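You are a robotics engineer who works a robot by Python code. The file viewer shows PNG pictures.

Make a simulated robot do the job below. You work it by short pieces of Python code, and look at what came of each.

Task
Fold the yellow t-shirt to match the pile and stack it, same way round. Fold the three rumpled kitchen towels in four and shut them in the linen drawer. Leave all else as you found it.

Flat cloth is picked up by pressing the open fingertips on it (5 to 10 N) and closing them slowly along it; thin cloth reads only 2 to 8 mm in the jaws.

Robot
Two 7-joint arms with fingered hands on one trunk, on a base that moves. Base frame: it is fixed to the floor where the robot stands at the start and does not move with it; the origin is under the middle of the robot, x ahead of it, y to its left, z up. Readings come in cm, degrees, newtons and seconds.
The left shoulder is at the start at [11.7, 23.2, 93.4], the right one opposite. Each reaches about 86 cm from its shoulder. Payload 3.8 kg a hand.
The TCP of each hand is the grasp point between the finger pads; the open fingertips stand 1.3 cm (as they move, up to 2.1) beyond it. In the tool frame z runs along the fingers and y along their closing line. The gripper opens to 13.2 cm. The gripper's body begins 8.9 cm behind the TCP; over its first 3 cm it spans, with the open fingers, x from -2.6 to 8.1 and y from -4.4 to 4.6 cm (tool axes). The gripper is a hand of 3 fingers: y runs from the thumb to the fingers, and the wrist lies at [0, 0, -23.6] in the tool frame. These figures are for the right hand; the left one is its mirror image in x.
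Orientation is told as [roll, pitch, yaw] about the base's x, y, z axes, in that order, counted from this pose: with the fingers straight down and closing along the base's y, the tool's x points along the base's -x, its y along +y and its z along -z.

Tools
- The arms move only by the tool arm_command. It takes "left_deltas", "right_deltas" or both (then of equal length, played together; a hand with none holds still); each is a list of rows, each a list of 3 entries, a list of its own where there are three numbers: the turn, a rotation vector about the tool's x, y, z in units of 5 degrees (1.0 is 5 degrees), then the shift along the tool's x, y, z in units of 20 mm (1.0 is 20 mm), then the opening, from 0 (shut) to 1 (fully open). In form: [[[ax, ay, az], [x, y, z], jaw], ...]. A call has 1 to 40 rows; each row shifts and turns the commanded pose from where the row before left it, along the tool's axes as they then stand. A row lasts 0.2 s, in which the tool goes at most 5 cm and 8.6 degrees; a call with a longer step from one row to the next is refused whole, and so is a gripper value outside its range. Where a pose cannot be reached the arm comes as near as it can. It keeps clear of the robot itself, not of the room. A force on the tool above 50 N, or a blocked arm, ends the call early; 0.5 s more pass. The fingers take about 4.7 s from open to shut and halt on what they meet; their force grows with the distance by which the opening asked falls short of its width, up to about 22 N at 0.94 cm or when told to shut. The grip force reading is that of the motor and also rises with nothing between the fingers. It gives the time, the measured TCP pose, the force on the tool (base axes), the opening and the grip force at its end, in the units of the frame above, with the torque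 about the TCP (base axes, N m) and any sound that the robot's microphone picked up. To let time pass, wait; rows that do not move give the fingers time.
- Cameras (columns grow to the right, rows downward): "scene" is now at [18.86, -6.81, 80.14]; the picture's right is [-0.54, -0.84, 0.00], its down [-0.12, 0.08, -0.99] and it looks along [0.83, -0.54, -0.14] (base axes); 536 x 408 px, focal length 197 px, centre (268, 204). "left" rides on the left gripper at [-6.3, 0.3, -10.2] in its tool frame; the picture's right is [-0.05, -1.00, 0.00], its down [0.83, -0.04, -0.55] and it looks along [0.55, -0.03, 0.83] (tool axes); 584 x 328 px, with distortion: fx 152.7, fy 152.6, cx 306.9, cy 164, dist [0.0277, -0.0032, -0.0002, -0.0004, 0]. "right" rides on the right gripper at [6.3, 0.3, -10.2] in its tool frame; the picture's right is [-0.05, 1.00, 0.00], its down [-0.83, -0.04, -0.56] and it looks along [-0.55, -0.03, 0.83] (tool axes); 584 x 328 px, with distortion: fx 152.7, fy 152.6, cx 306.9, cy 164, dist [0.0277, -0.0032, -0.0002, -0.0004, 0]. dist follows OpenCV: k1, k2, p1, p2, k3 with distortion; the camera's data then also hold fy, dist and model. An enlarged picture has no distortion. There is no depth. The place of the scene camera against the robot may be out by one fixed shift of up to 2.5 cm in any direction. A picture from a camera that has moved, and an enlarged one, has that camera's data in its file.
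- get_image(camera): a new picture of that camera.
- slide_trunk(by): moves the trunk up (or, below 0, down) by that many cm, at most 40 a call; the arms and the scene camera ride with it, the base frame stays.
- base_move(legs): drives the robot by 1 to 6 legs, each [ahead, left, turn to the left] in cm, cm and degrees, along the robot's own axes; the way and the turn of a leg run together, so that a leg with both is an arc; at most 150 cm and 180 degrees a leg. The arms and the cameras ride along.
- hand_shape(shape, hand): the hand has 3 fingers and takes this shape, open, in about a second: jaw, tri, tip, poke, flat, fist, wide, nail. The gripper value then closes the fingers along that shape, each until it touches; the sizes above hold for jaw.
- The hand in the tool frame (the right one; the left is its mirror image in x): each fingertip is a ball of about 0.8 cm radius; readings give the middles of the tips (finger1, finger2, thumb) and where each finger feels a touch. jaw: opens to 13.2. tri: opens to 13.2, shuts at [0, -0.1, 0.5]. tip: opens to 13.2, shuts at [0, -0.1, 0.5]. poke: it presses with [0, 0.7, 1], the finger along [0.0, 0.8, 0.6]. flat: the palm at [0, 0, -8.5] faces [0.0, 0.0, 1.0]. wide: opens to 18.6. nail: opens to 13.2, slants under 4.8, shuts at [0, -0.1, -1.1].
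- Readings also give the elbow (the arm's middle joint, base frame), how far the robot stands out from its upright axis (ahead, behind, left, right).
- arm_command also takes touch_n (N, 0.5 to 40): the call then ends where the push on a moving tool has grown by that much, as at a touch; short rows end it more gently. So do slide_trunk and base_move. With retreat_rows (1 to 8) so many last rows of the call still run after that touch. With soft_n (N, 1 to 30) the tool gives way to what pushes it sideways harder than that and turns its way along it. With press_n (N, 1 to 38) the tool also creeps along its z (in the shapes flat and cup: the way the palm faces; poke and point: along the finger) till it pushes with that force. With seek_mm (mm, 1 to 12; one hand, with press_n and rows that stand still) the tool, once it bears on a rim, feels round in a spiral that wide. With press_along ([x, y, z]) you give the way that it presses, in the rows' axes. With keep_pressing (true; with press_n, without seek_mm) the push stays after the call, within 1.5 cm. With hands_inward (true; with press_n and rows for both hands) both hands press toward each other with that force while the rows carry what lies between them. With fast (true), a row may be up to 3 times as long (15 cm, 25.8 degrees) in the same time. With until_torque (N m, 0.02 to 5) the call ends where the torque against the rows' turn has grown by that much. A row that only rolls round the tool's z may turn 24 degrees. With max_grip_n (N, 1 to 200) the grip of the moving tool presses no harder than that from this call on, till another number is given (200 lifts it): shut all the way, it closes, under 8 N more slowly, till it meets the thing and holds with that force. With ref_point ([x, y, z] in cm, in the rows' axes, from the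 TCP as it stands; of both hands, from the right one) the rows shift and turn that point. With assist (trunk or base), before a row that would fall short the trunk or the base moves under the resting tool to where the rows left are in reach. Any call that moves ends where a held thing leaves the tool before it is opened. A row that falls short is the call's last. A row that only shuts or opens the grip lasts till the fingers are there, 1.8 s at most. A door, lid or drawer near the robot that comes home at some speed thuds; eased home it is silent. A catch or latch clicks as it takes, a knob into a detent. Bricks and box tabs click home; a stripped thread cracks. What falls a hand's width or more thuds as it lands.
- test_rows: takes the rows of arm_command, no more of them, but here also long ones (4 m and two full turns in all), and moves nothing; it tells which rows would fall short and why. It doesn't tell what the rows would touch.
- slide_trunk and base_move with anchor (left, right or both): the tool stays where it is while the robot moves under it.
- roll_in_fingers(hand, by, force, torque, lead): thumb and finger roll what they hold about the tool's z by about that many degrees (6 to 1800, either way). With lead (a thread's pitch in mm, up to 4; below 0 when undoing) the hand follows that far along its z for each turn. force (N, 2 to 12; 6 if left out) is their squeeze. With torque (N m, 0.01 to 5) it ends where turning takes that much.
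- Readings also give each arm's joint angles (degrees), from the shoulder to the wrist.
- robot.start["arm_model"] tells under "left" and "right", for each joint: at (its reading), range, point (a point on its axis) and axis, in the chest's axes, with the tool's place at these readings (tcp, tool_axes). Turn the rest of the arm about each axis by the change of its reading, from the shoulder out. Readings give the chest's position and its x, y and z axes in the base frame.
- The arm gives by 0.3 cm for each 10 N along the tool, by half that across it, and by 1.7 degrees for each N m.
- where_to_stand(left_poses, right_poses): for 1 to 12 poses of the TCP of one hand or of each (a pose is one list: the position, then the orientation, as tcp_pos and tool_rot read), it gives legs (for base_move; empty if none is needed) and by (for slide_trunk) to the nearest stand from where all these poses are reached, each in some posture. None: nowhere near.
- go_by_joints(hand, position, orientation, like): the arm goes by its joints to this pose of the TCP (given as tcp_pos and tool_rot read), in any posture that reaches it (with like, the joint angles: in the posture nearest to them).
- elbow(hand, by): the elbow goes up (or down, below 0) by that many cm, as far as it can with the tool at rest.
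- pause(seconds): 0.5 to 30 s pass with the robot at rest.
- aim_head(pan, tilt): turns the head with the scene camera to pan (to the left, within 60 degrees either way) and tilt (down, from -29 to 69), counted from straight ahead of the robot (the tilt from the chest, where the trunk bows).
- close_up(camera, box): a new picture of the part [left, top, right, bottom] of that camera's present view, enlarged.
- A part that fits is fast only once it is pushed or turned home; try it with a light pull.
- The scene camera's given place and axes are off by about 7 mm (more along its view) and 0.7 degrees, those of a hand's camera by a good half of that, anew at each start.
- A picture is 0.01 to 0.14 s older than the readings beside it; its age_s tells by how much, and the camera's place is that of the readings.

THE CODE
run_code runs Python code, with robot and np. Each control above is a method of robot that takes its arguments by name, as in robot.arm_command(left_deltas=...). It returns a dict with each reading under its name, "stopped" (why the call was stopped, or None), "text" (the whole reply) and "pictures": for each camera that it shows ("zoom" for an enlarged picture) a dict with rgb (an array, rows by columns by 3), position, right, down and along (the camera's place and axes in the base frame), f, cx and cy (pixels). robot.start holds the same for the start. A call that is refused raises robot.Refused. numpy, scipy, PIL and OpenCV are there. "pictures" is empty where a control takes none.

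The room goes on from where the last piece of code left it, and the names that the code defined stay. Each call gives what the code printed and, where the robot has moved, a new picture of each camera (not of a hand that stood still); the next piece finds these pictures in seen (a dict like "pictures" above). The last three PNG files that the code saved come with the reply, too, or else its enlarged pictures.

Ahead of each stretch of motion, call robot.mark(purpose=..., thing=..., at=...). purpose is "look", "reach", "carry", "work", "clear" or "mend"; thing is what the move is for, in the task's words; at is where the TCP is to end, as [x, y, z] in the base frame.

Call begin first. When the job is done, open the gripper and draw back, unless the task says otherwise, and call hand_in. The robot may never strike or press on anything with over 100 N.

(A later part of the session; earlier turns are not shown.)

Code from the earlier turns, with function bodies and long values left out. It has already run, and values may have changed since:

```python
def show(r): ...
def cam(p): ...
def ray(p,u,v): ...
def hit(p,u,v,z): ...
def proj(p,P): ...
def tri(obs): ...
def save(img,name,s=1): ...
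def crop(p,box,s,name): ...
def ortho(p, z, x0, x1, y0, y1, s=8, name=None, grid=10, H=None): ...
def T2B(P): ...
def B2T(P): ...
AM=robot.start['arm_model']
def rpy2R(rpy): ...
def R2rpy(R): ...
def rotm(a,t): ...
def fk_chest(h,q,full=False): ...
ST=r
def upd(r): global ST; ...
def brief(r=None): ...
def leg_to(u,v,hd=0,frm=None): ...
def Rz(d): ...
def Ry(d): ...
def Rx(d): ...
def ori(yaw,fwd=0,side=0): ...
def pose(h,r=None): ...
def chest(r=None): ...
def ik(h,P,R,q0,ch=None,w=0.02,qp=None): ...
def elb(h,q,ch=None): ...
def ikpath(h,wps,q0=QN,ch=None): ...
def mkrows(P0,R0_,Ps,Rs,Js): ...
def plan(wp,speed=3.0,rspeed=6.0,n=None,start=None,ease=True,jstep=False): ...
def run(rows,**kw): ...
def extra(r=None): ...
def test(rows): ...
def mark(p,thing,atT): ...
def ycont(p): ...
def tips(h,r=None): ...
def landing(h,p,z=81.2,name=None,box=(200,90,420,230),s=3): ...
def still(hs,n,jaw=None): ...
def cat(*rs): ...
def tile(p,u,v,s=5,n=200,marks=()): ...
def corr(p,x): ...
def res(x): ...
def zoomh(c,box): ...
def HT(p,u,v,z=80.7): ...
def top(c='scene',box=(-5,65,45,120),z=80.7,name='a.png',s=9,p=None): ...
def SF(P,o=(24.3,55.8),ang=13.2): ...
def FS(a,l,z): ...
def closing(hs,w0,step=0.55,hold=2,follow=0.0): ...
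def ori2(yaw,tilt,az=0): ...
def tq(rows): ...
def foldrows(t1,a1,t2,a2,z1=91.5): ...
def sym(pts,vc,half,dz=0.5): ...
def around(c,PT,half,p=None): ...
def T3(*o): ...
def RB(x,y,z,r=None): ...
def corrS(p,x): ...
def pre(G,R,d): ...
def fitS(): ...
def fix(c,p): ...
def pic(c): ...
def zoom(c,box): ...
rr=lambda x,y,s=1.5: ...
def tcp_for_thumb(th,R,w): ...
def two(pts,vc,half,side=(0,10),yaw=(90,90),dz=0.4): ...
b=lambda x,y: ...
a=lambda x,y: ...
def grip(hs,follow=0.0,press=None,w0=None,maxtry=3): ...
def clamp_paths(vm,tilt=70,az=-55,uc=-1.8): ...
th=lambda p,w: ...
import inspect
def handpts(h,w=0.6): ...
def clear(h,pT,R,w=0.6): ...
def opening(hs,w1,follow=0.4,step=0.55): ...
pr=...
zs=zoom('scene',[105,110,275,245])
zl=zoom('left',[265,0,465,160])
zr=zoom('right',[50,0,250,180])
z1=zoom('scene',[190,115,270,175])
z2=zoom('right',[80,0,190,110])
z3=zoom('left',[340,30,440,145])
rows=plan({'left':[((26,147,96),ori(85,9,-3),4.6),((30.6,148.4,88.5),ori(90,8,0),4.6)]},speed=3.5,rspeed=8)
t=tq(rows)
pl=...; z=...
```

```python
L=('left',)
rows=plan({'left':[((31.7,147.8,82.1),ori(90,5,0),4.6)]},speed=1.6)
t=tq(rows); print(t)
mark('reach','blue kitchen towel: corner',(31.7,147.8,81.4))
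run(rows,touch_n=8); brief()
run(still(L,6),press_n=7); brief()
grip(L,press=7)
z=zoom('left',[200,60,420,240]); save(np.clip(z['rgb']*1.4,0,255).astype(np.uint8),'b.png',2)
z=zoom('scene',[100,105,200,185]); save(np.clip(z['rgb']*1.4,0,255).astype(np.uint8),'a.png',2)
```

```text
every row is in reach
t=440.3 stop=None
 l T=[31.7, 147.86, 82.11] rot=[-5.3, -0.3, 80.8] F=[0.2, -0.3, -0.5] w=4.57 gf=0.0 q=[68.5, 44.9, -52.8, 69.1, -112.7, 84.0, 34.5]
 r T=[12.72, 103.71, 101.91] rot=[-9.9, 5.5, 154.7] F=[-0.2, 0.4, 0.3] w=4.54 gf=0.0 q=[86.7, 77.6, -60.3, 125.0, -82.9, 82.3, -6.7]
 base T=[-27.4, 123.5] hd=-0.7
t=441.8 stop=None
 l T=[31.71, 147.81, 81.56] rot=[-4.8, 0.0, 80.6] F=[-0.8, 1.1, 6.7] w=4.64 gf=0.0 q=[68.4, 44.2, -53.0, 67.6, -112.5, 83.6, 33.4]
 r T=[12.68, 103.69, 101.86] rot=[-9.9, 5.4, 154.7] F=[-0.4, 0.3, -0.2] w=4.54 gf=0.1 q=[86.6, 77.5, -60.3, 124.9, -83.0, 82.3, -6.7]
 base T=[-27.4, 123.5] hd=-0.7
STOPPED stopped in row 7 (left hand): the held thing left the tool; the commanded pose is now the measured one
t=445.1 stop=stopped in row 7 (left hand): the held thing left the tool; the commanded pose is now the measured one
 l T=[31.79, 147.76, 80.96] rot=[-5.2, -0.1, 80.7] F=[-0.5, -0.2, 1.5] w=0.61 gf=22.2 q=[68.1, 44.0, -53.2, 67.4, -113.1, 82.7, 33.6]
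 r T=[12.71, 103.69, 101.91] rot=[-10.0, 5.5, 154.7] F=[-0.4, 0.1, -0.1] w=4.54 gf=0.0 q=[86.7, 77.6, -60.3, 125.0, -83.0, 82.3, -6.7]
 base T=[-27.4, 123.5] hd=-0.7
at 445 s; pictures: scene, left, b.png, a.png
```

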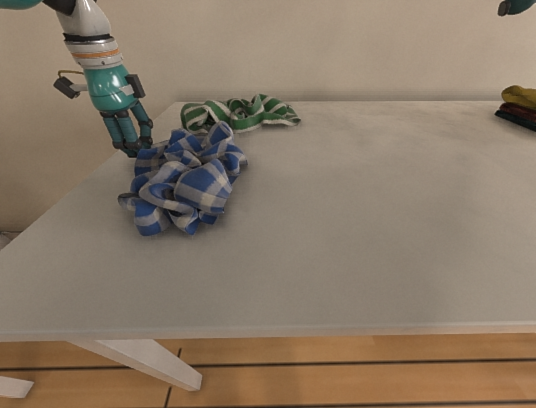

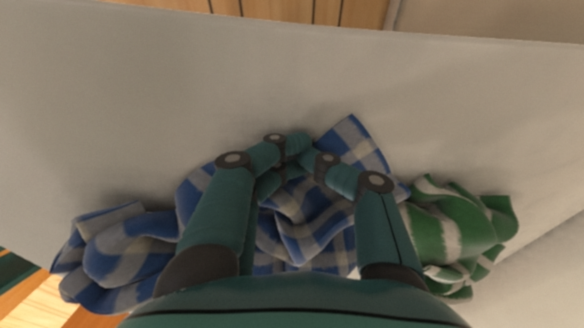

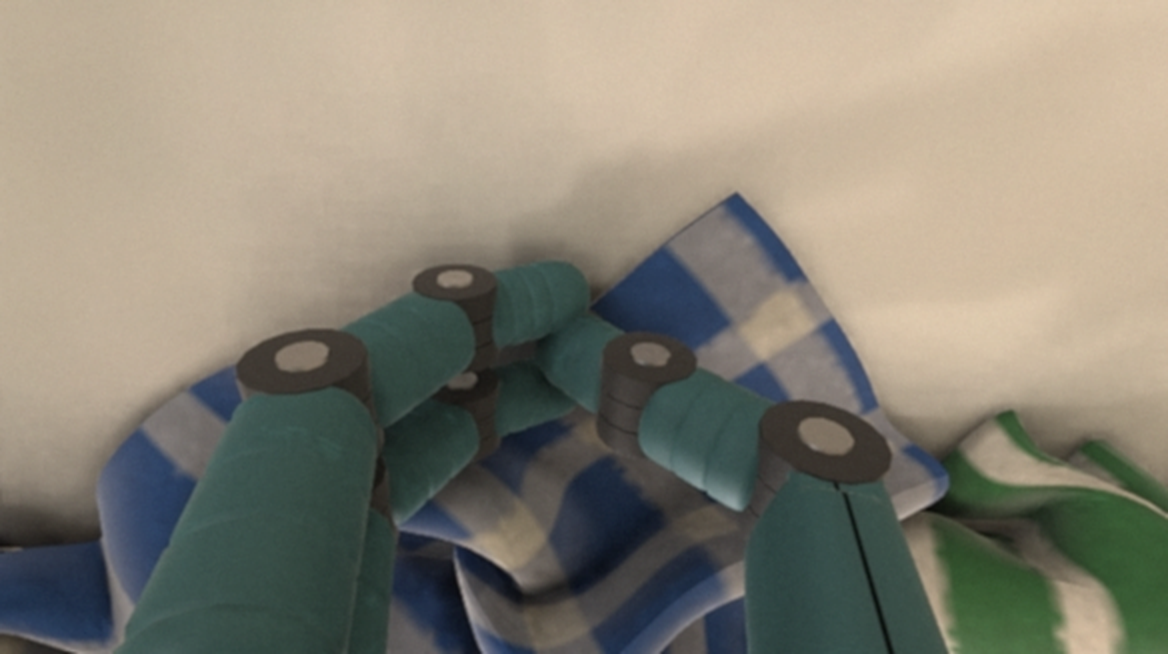

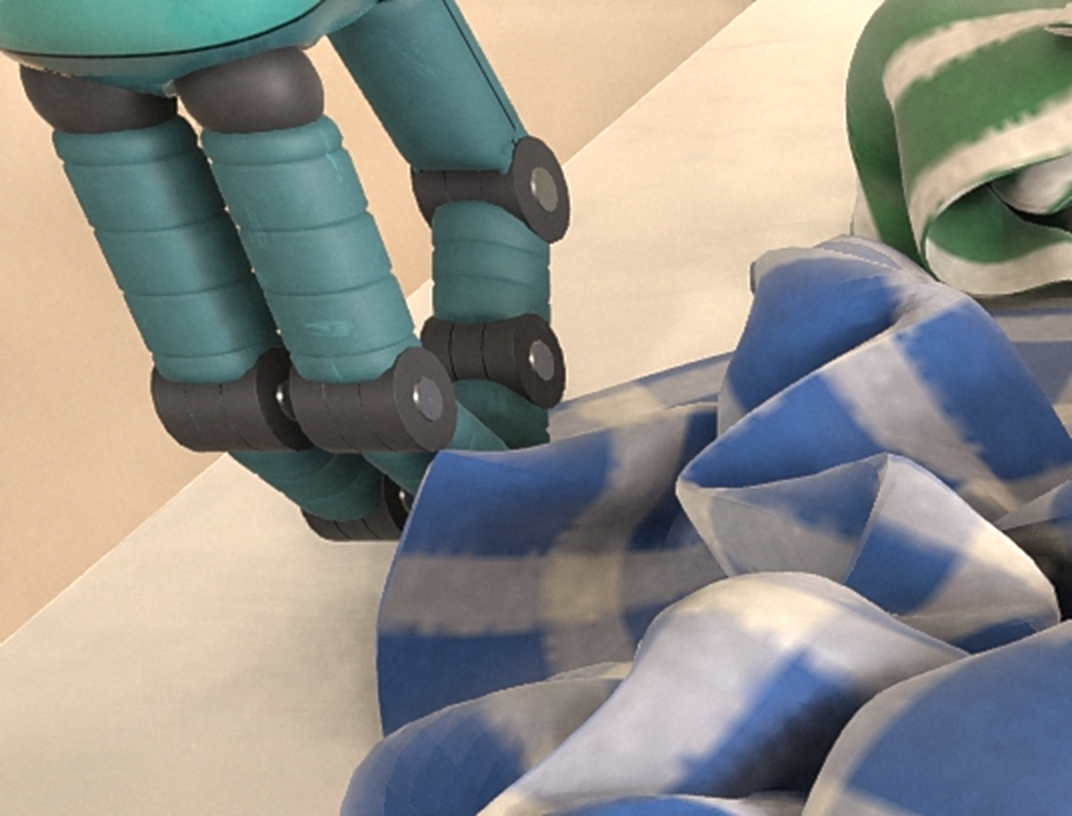

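```python
pl=pic('left')
z=zoom('left',[200,60,420,240])
print(HT(z,737/2,193/2,80.7),HT(z,595/2,307/2,80.7),HT(z,880/2,408/2,80.7))
print(np.round([B2T(x) for x in tips('left')],2))
mark('mend','blue kitchen towel: corner',(34.5,147.6,84))
rows=plan({'left':[((32,147.8,83),ori(92,3,0),2.5),((34.4,147.6,84.5),ori(98,-1,0),4.6)]},speed=0.9,rspeed=3)
t=tq(rows); print(t)
if t.startswith('every'):
    run(rows); run(still(L,2)); brief()
    pl=pic('left'); ortho(pl,80.8,22,44,138,158,s=40,name='a.png',H=T2B,grid=2);
    z=zoom('left',[200,60,420,240]); save(np.clip(z['rgb']*1.4,0,255).astype(np.uint8),'b.png',2)
    print(np.round([B2T(x) for x in tips('left')],2))
```

```text
[ 34.71 151.14  80.7 ] [ 32.05 148.53  80.7 ] [ 39.95 145.66  80.7 ]
[[ 31.33 149.01  80.64]
 [ 31.28 146.56  80.96]
 [ 31.88 147.82  81.07]]
every row is in reach
t=447.6 stop=None
 l T=[34.42, 147.62, 84.45] rot=[1.2, 0.0, 88.7] F=[0.1, 0.1, -0.6] w=4.61 gf=0.1 q=[77.3, 36.9, -52.9, 47.3, -109.0, 89.3, 30.9]
 r T=[12.73, 103.69, 101.88] rot=[-9.9, 5.5, 154.7] F=[-0.2, 0.3, 0.1] w=4.54 gf=0.1 q=[86.7, 77.6, -60.3, 125.0, -83.0, 82.3, -6.7]
 base T=[-27.4, 123.5] hd=-0.7
[[ 31.12 148.42  84.08]
 [ 31.52 145.95  83.96]
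 [ 37.52 148.07  83.98]]
at 448 s; pictures: scene, left, a.png, b.png
```

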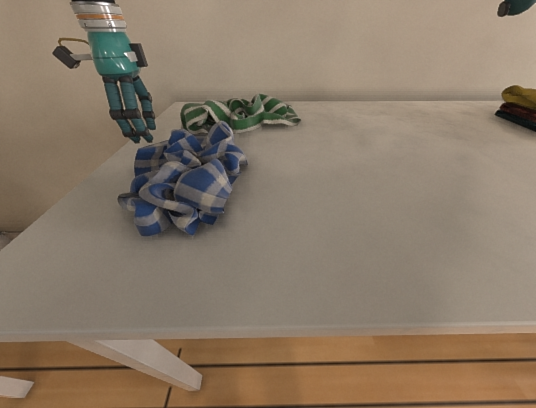

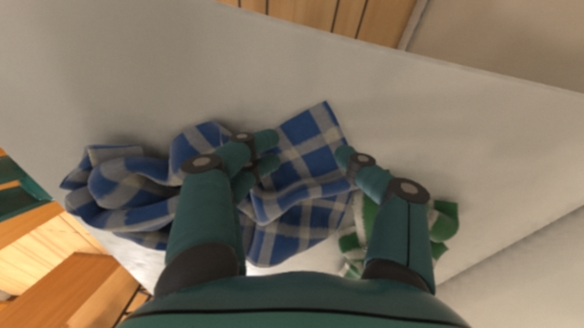

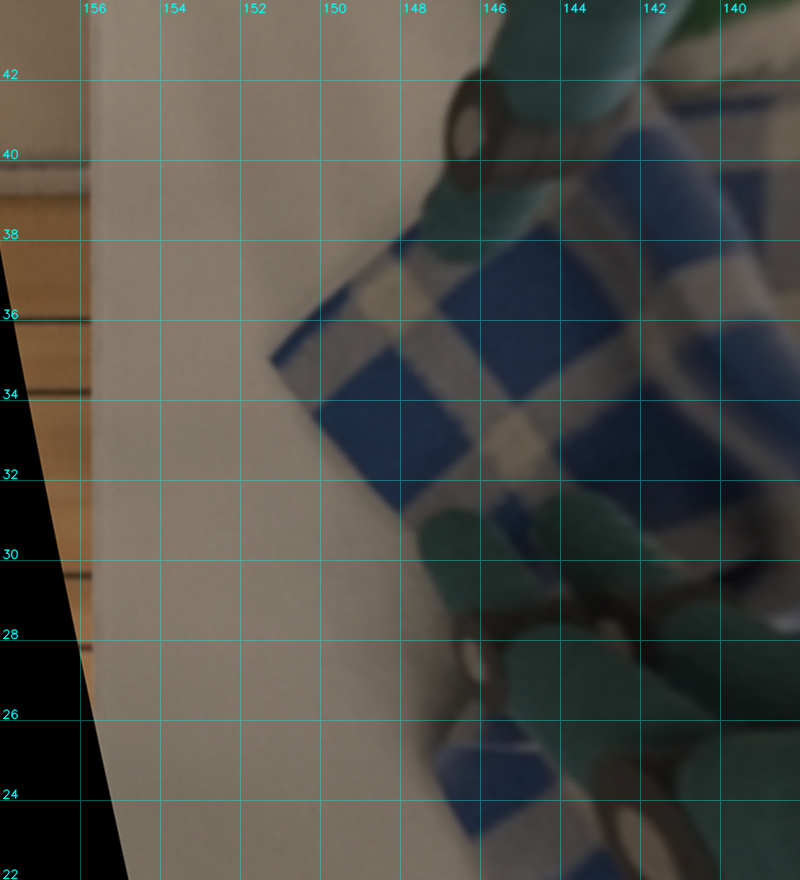

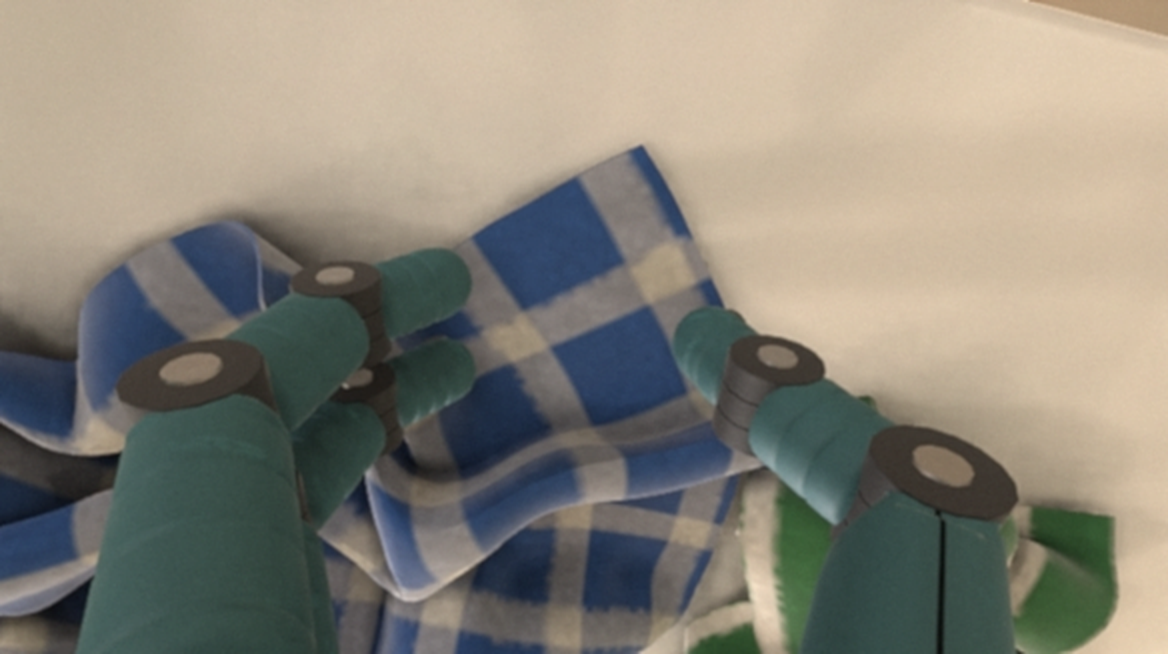

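```python
rows=plan({'left':[((34.3,147.0,82.1),ori(98,-1.5,0),4.6)]},speed=1.4)
mark('reach','blue kitchen towel: corner',(34.3,147.0,81.4))
run(rows,touch_n=8)
run(still(L,6),press_n=7); brief(); print(np.round([B2T(x) for x in tips('left')],2)); print([l for l in ST['text'].split('\n') if 'touch' in l or 'fingertips' in l][:2])
grip(L,press=7)
z=zoom('left',[200,60,420,240]); save(np.clip(z['rgb']*1.4,0,255).astype(np.uint8),'b.png',2)
z=zoom('scene',[100,105,200,185]); save(np.clip(z['rgb']*1.4,0,255).astype(np.uint8),'a.png',2)
```

```text
t=450.8 stop=None
 l T=[34.43, 147.04, 81.34] rot=[0.8, -0.4, 88.8] F=[-0.2, 0.6, 10.2] w=4.54 gf=0.1 q=[76.1, 34.1, -54.2, 43.6, -110.2, 85.6, 30.1]
 r T=[12.66, 103.68, 101.84] rot=[-10.0, 5.5, 154.7] F=[-0.4, 0.2, 0.0] w=4.54 gf=0.1 q=[86.6, 77.5, -60.3, 125.0, -83.0, 82.2, -6.7]
 base T=[-27.4, 123.5] hd=-0.7
[[ 31.14 147.83  80.95]
 [ 31.54 145.36  80.82]
 [ 37.45 147.51  80.94]]
['left_fingertips: [[-1.24, 3.15, 0.44], [1.26, 3.09, 0.55], [-0.05, -3.06, 0.36]]', 'right_fingertips: [[1.18, 3.08, 0.51], [-1.18, 3.18, 0.6], [0.03, -3.17, 0.44]]']
t=455.8 stop=None
 l T=[34.37, 147.01, 81.31] rot=[1.3, -0.4, 88.7] F=[0.1, -0.1, 6.4] w=0.00 gf=22.1 q=[76.4, 33.7, -54.3, 42.8, -109.9, 85.9, 29.6]
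 r T=[12.67, 103.67, 101.96] rot=[-10.0, 5.6, 154.7] F=[-0.1, 0.2, 0.1] w=4.54 gf=0.1 q=[86.7, 77.6, -60.3, 125.0, -83.0, 82.3, -6.7]
 base T=[-27.4, 123.5] hd=-0.7
at 456 s; pictures: scene, left, b.png, a.png
```

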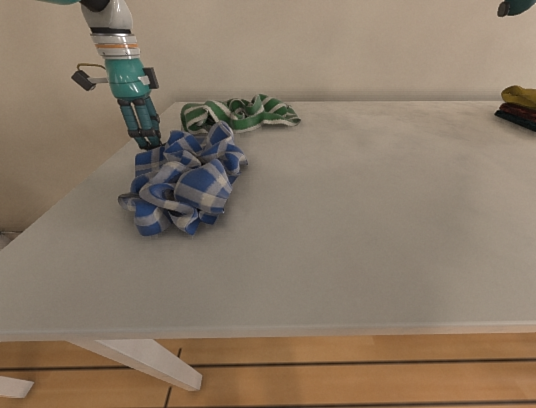

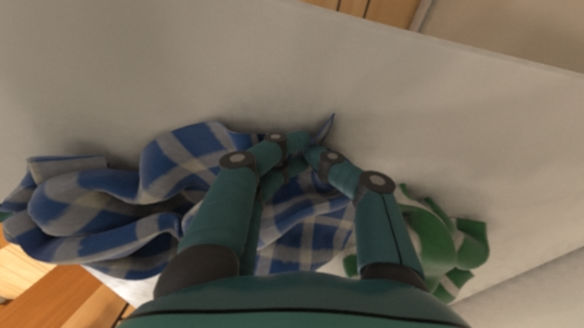

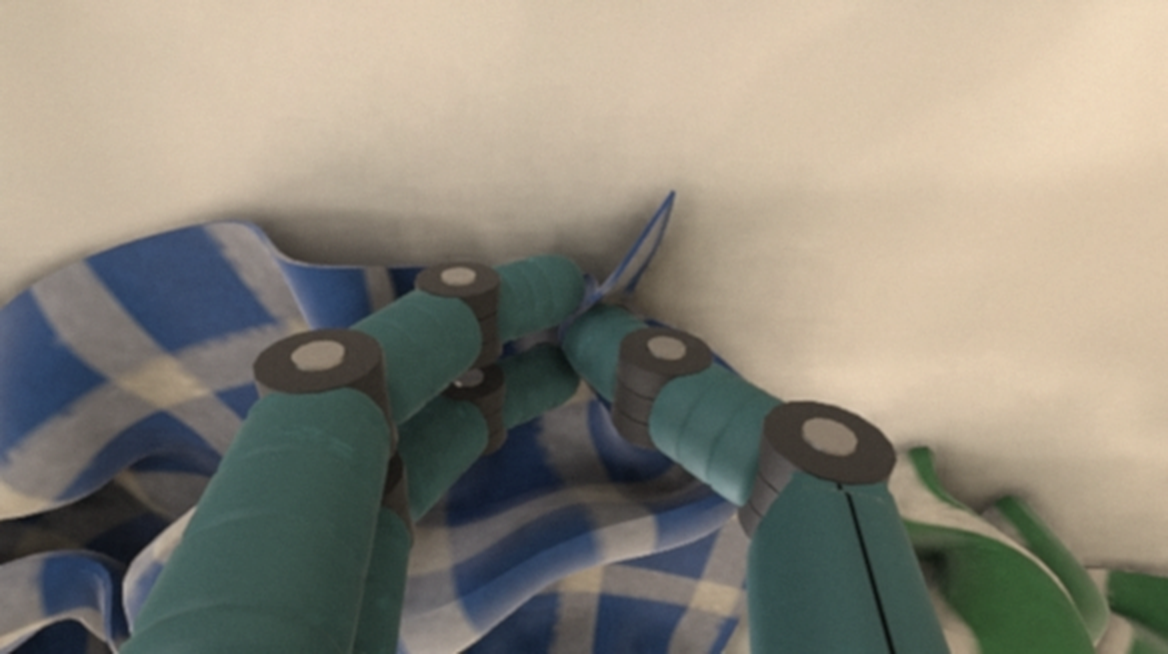

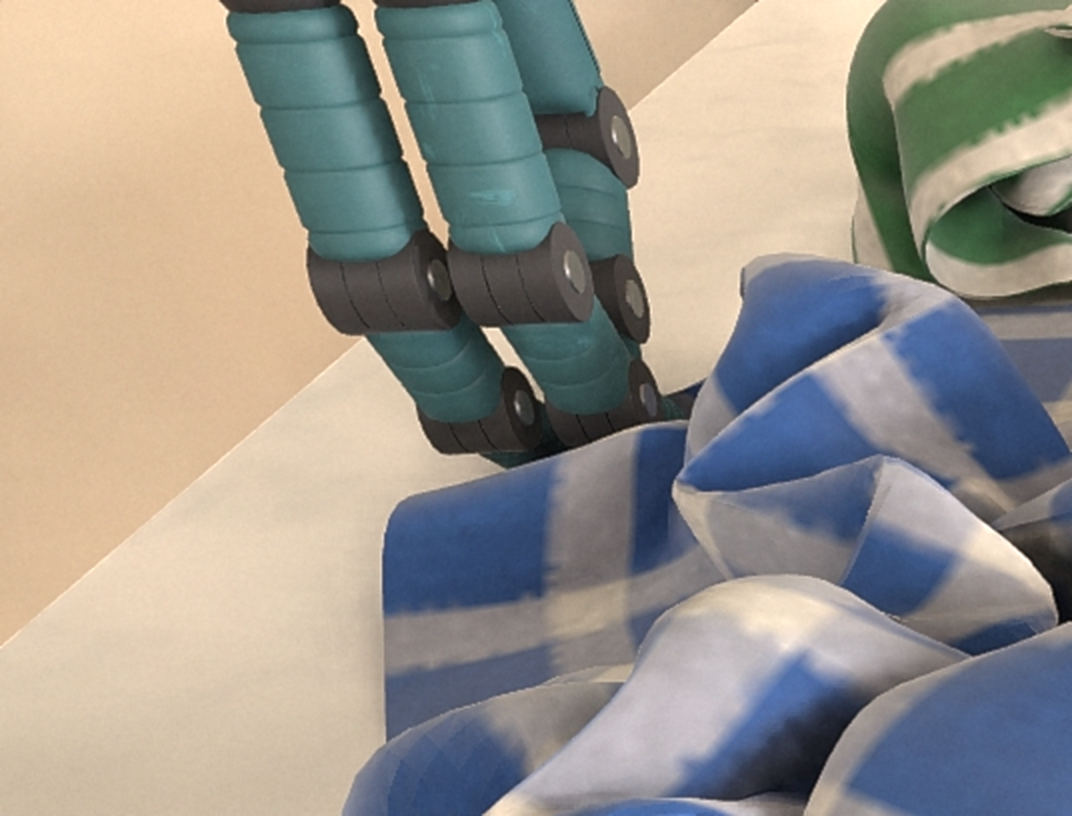

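```python
print(AM['left']['range']); print(pic('scene')['position'],B2T(pic('scene')['position']))
ql=ST['left_joint angles']
for z in (110,116,122):
    for tl in (0,15,30):
        s=''
        q,e=ik('left',T2B(RB(48,15,100)),ori(95,5),ql)
        q0,e=ik('left',T2B(RB(41,4,z)),ori(90,tl),q)
        for seq in ((90,45,0,-45,-90),(135,180,225)):
            q=q0
            for yw in seq:
                q,e=ik('left',T2B(RB(41,4,z)),ori(yw,tl),q); s+=' %d:e%.1f(q6 %d)'%(yw,e,q[5])
        print(z,tl,s)
```

```text
[[-66.0, 170.0], [-23.0, 147.0], [-147.0, 147.0], [2.0, 144.0], [-164.0, 164.0], [-115.0, 115.0], [-172.0, 172.0]]
[ 58.45 112.32 100.06] [ -5.51 123.83 100.06]
110 0  90:e0.0(q6 84) 45:e0.0(q6 84) 0:e0.0(q6 84) -45:e0.0(q6 85) -90:e0.0(q6 85) 135:e0.0(q6 82) 180:e0.0(q6 74) 225:e0.0(q6 55)
110 15  90:e0.0(q6 81) 45:e0.0(q6 81) 0:e0.0(q6 81) -45:e0.0(q6 81) -90:e0.0(q6 81) 135:e0.0(q6 79) 180:e0.0(q6 62) 225:e3.6(q6 42)
110 30  90:e0.0(q6 81) 45:e0.0(q6 80) 0:e0.0(q6 80) -45:e0.0(q6 80) -90:e0.0(q6 80) 135:e0.0(q6 82) 180:e2.1(q6 35) 225:e8.7(q6 32)
116 0  90:e0.0(q6 90) 45:e0.0(q6 90) 0:e0.0(q6 90) -45:e0.0(q6 90) -90:e0.0(q6 91) 135:e0.0(q6 88) 180:e0.0(q6 82) 225:e0.0(q6 65)
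116 15  90:e0.0(q6 85) 45:e0.0(q6 85) 0:e0.0(q6 86) -45:e0.0(q6 86) -90:e0.0(q6 86) 135:e0.0(q6 83) 180:e0.0(q6 69) 225:e4.1(q6 53)
116 30  90:e0.0(q6 85) 45:e0.0(q6 84) 0:e0.0(q6 84) -45:e0.0(q6 84) -90:e0.0(q6 84) 135:e0.0(q6 84) 180:e0.8(q6 49) 225:e9.0(q6 41)
122 0  90:e0.0(q6 96) 45:e0.0(q6 96) 0:e0.0(q6 96) -45:e0.0(q6 96) -90:e0.0(q6 97) 135:e0.0(q6 94) 180:e0.0(q6 90) 225:e0.0(q6 76)
122 15  90:e0.0(q6 91) 45:e0.0(q6 91) 0:e0.0(q6 91) -45:e0.0(q6 91) -90:e0.0(q6 91) 135:e0.0(q6 89) 180:e0.0(q6 82) 225:e4.7(q6 67)
122 30  90:e0.0(q6 88) 45:e0.0(q6 88) 0:e0.0(q6 88) -45:e0.0(q6 88) -90:e0.0(q6 88) 135:e0.0(q6 87) 180:e0.0(q6 66) 225:e9.5(q6 57)
at 457 s; pictures: none, as the robot has not moved
```

```python
WL=[((33,145,90),ori(97,0)),((24,136,110),ori(93,3)),(RB(43,4,124),ori(90,5))]
rows=plan({'left':WL},speed=3.5)
t=tq(rows); print(t)
if t.startswith('every'):
    mark('carry','blue kitchen towel: lift by its corner',WL[-1][0])
    run(rows); brief()
    save(pic('scene')['rgb'],'a.png',2); save(pic('right')['rgb'],'b.png',2)
```

```text
every row is in reach
t=460.4 stop=None
 l T=[15.62, 126.95, 123.67] rot=[-4.8, 0.1, 81.0] F=[0.0, -0.3, -0.8] w=0.00 gf=21.7 q=[129.4, 45.7, -73.0, 83.1, -62.9, 104.3, 71.2]
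 r T=[12.71, 103.72, 101.84] rot=[-9.9, 5.5, 154.7] F=[-0.2, 0.5, 0.1] w=4.54 gf=0.1 q=[86.5, 77.5, -60.3, 125.0, -83.1, 82.2, -6.7]
 base T=[-27.4, 123.5] hd=-0.7
at 461 s; pictures: scene, left, a.png, b.png
```

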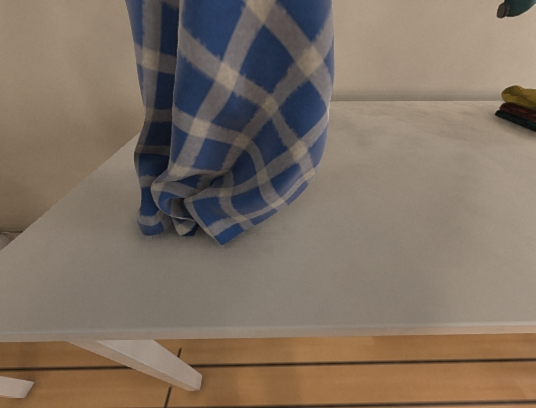

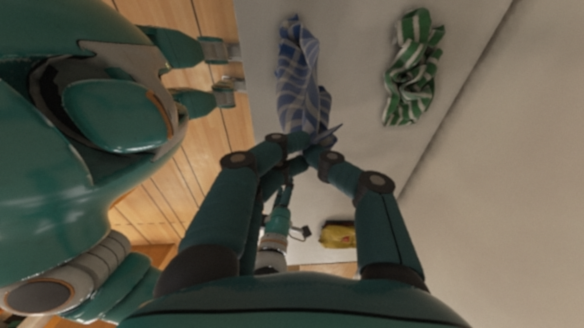

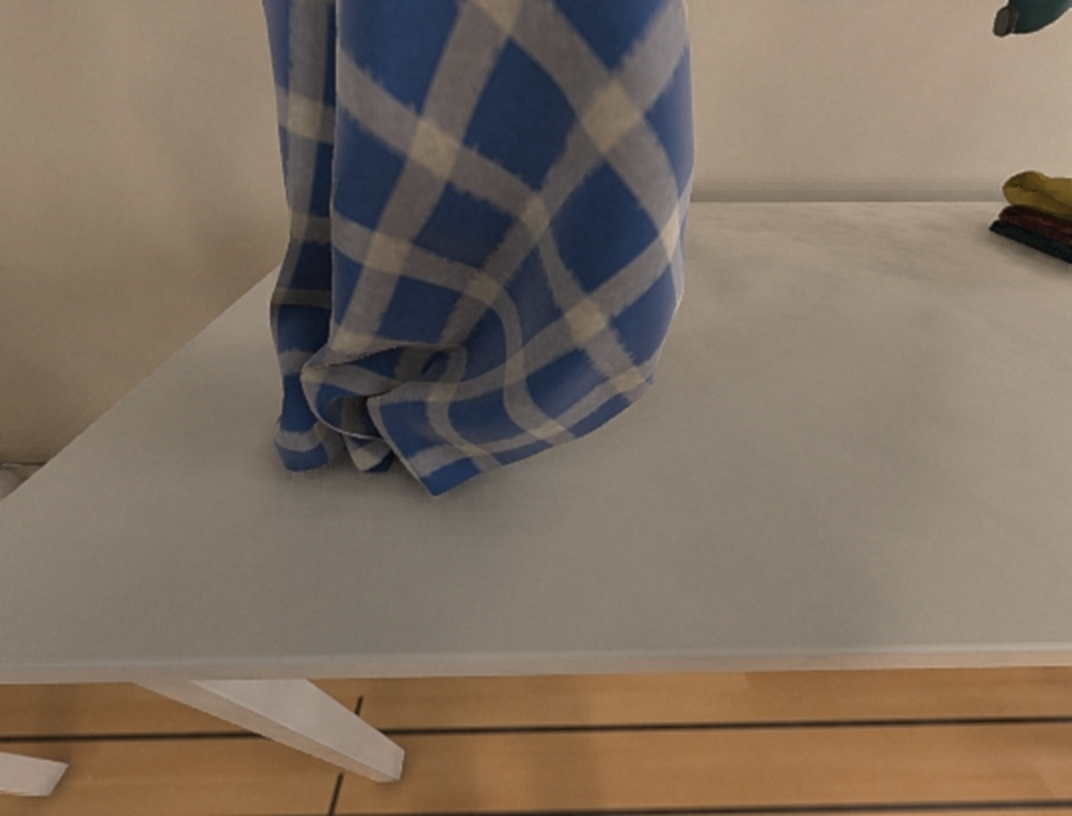

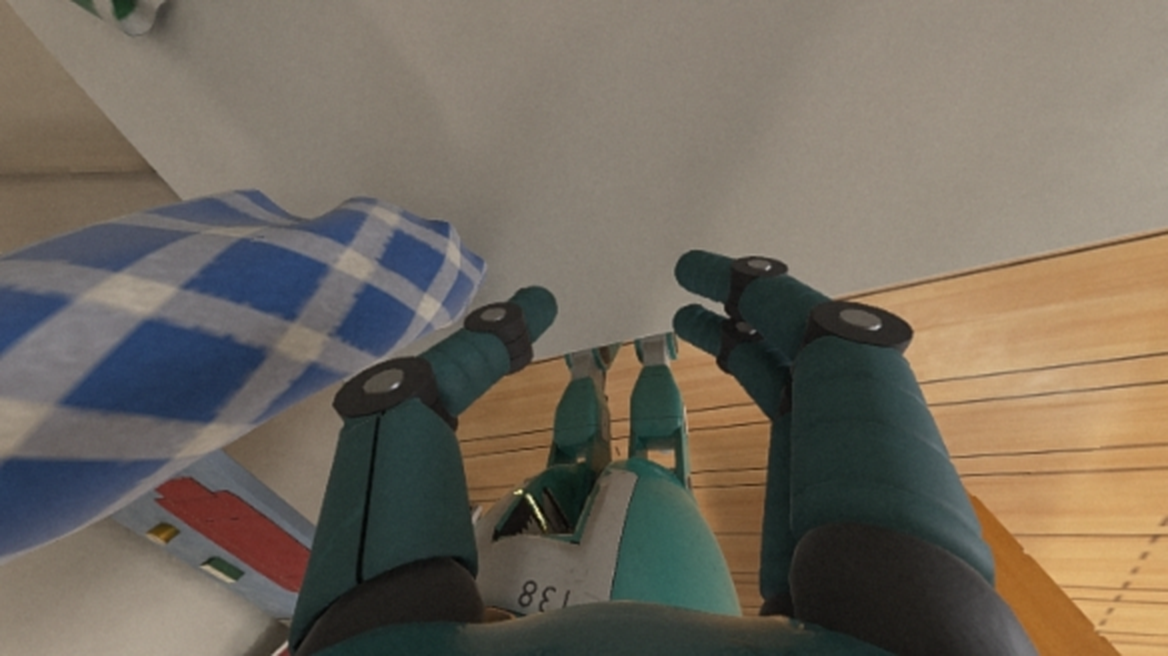

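```python
mark('carry','blue kitchen towel: hang it clear of the table',(-10,92,124))
upd(robot.base_move(legs=[leg_to(-53,88)])); brief()
upd(robot.aim_head(pan=5,tilt=28))
ps,pl,pr=pic('scene'),pic('left'),pic('right')
save(ps['rgb'],'a.png',2); save(pr['rgb'],'b.png',2)
z=zoom('left',[220,60,400,220]); save(np.clip(z['rgb']*1.4,0,255).astype(np.uint8),'c.png',2)
```

```text
t=464.8 stop=None
 l T=[-9.99, 91.93, 123.71] rot=[-4.8, 0.1, 81.9] F=[0.1, -0.4, -1.0] w=0.00 gf=22.0 q=[129.4, 45.6, -72.9, 83.0, -62.9, 104.3, 71.1]
 r T=[-12.56, 68.68, 101.85] rot=[-10.0, 5.5, 155.5] F=[-0.2, 0.4, 0.0] w=4.54 gf=0.0 q=[86.6, 77.5, -60.4, 125.0, -83.1, 82.2, -6.7]
 base T=[-53.1, 88.2] hd=0.4
at 467 s; pictures: scene, right, left, a.png, b.png, c.png
```

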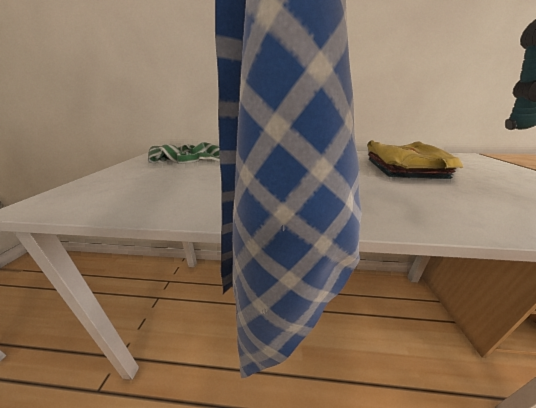

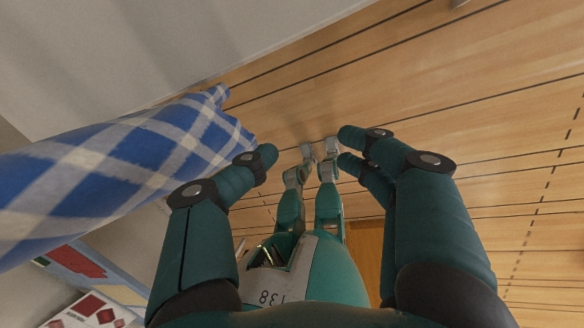

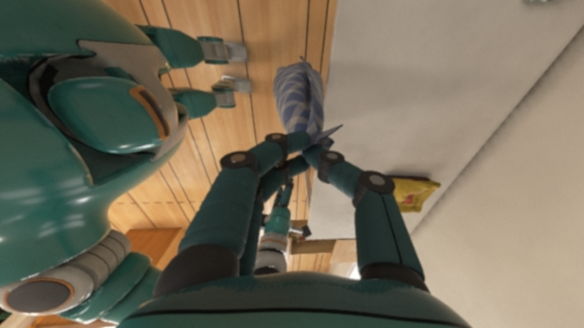

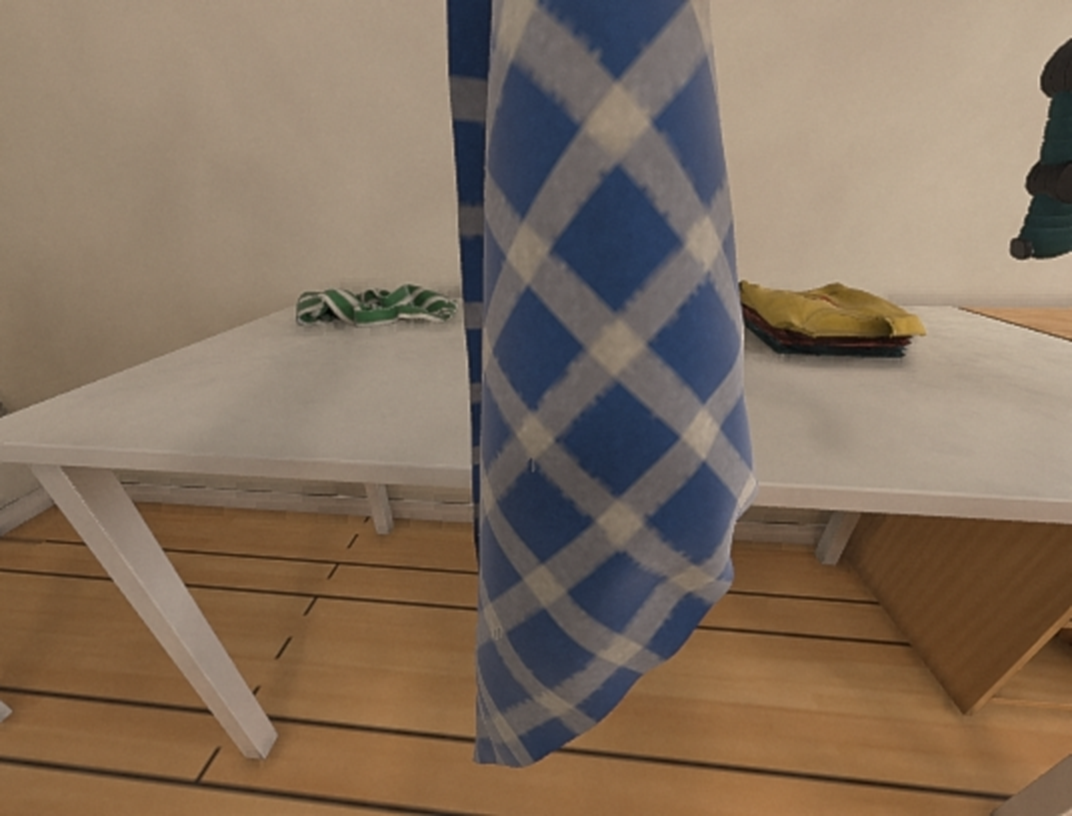

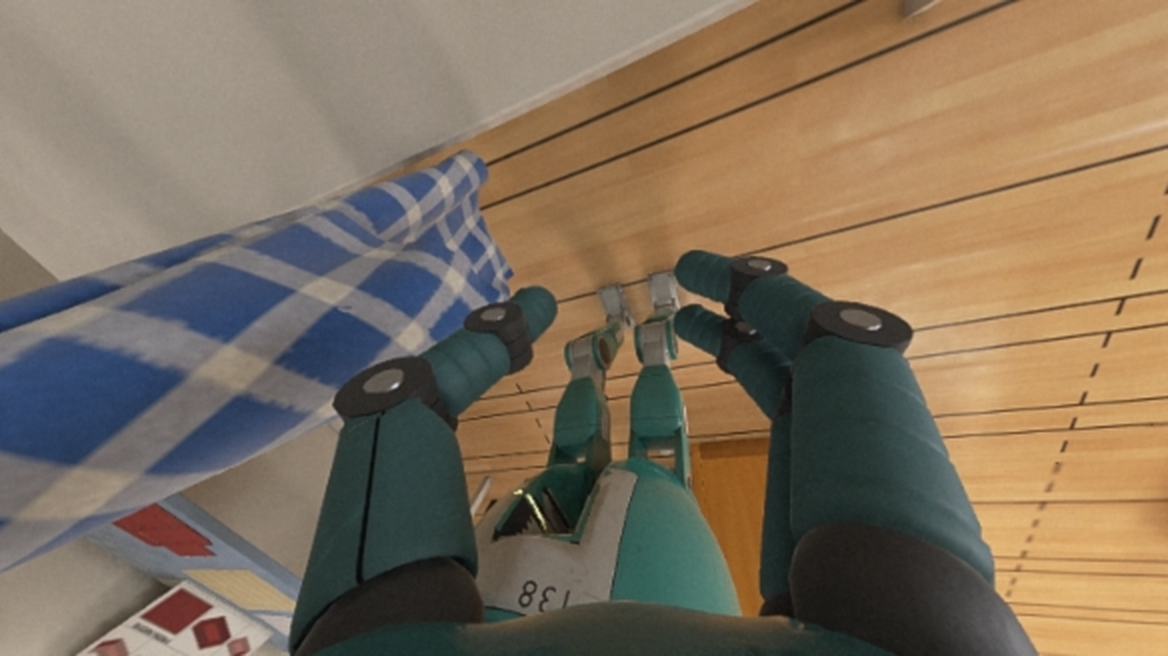

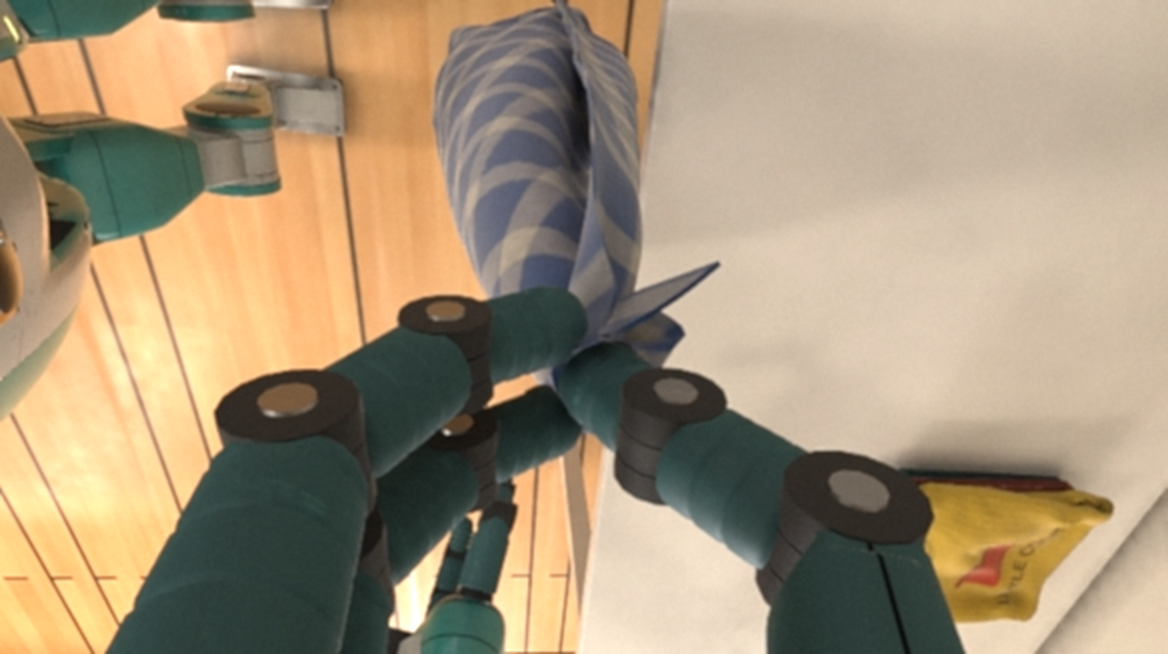

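```python
PL=tuple(B2T(pose('left')[0]))
WL=[(PL,ori(45,5)),(PL,ori(0,5))]
WR=[(RB(42,-19,99),ori(125,4,35),5),((-11,71,95),ori(90,0,65),5)]
rows=plan({'left':WL,'right':WR},speed=2.5,rspeed=6)
t=tq(rows); print(t)
ikpath('right',[w[:2] for w in WR]+[((-10,84,92),ori(90,0,75))],ST['right_joint angles'])
if t.startswith('every'):
    mark('reach','blue kitchen towel: second corner',WR[-1][0])
    run(rows); upd(robot.pause(seconds=1.0)); brief()
    ps,pl,pr=pic('scene'),pic('left'),pic('right')
    save(ps['rgb'],'a.png',2); save(pr['rgb'],'b.png',2)
    z=zoom('left',[220,60,400,220]); save(np.clip(z['rgb']*1.4,0,255).astype(np.uint8),'c.png',2)
```

```text
every row is in reach
r [-11.   69.5  99. ] q [ 71.  85. -59. 117. -64.  57.   6.] err 0.00 elbow [-34.  35. 121.]
r [-11  71  95] q [ 48.  78. -51. 103. -32.  52.   2.] err 0.00 elbow [-36.  35. 113.]
r [-10  84  92] q [ 50.  59. -56. 101. -35.  39.   1.] err 0.00 elbow [-31.  41. 105.]
t=475.2 stop=None
 l T=[-9.91, 91.93, 123.66] rot=[0.0, -4.9, -9.3] F=[0.1, -0.3, -0.9] w=0.00 gf=22.2 q=[130.0, 45.8, -74.6, 83.1, -62.2, 103.1, -20.6]
 r T=[-10.99, 71.04, 95.0] rot=[-0.1, -65.0, 80.9] F=[-0.6, 0.3, -0.1] w=4.93 gf=0.1 q=[48.9, 78.4, -52.9, 103.3, -30.8, 51.2, 1.0]
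 base T=[-53.1, 88.2] hd=0.4
at 476 s; pictures: scene, right, left, a.png, b.png, c.png
```

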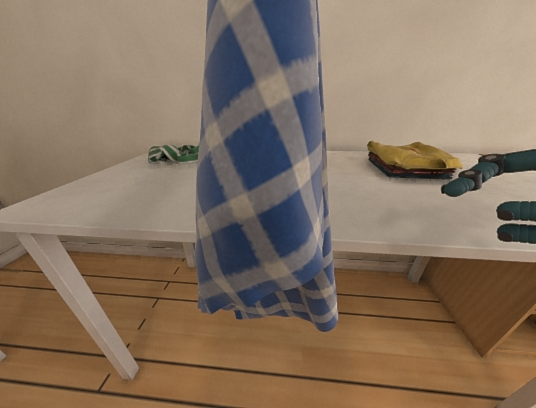

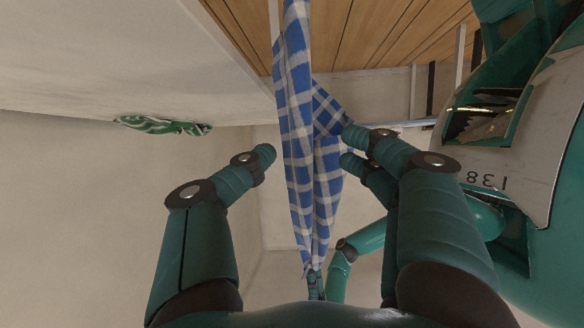

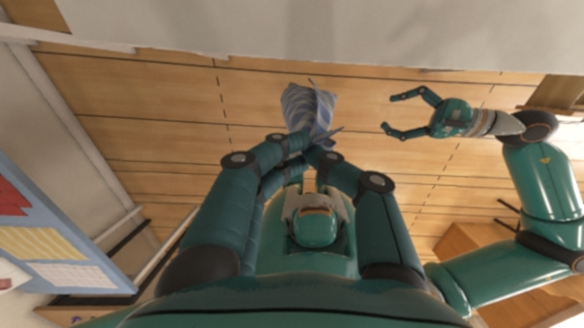

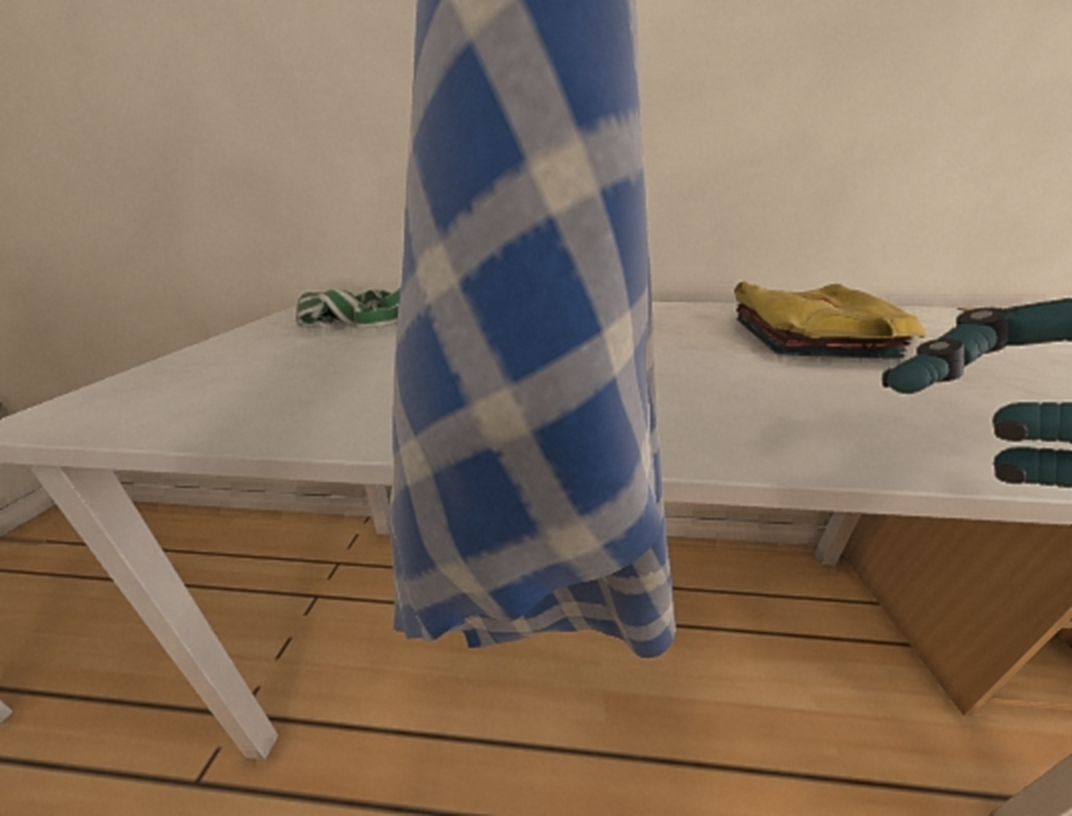

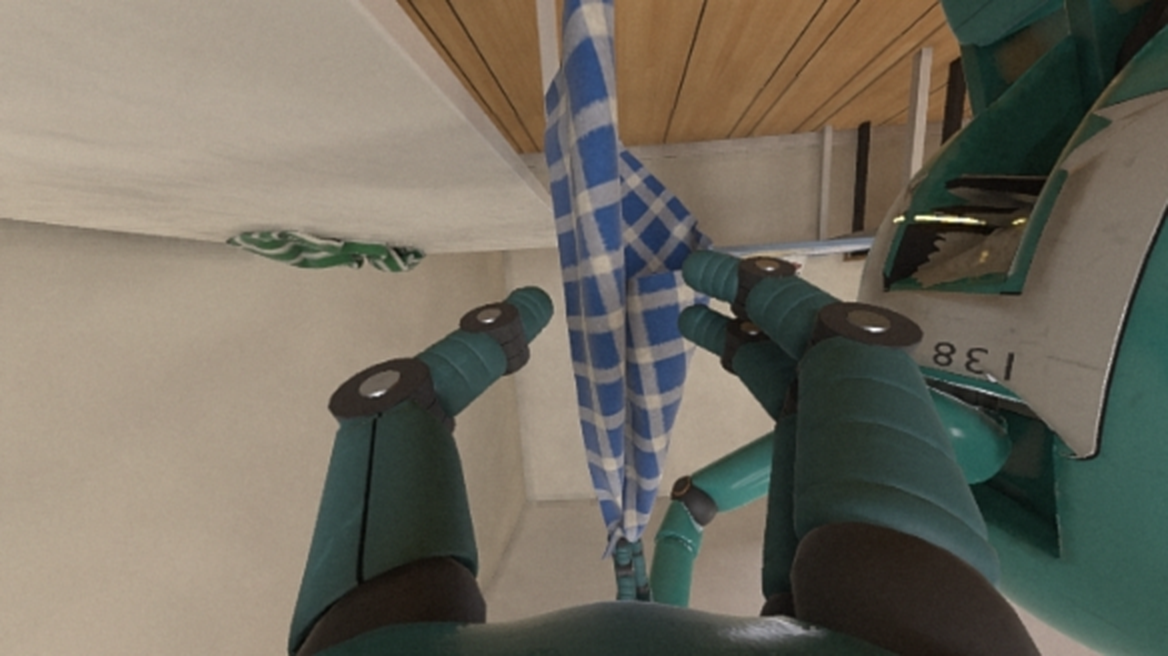

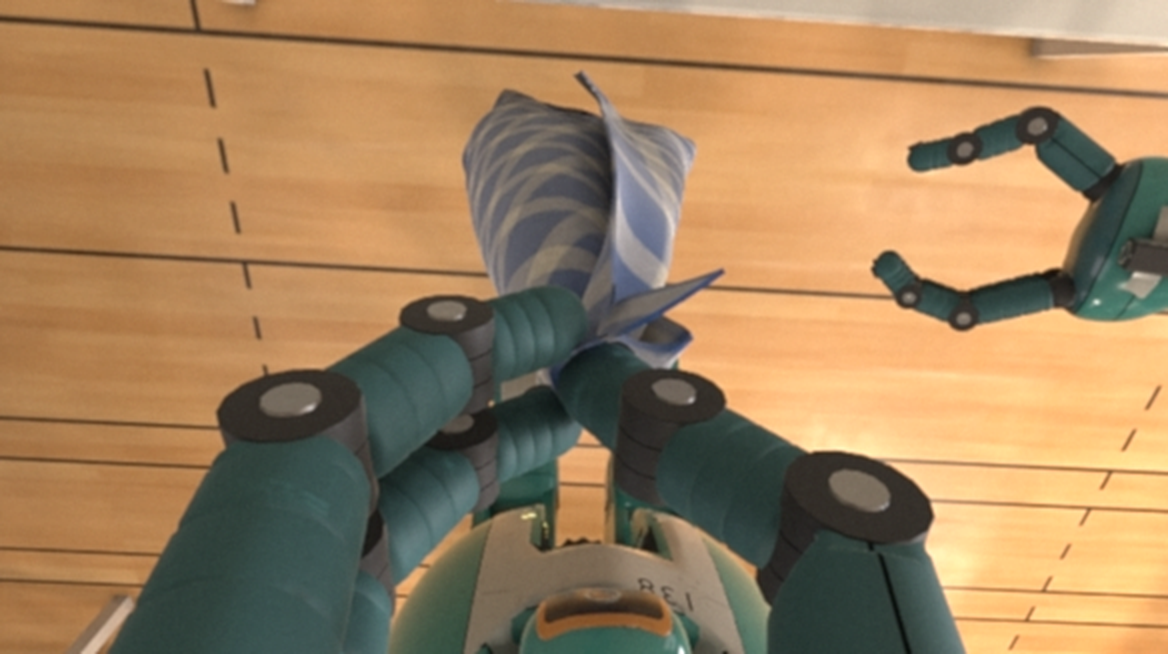

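```python
zr=zoom('right',[250,60,380,290]); im=np.clip(zr['rgb']*1.4,0,255).astype(np.uint8); print(im.shape); save(im[::-1,::-1].copy(),'a.png',2)
zr2=zoom('right',[285,100,365,170]); im=np.clip(zr2['rgb']*1.6,0,255).astype(np.uint8); print(im.shape); save(im[::-1,::-1].copy(),'b.png',2)
zs=zoom('scene',[270,200,370,340]); save(np.clip(zs['rgb']*1.6,0,255).astype(np.uint8),'c.png',2)
print(B2T(zr['position']))
```

```text
(327, 584, 3)
(327, 584, 3)
[-11.38  60.46  93.86]
at 476 s; pictures: a.png, b.png, c.png
```

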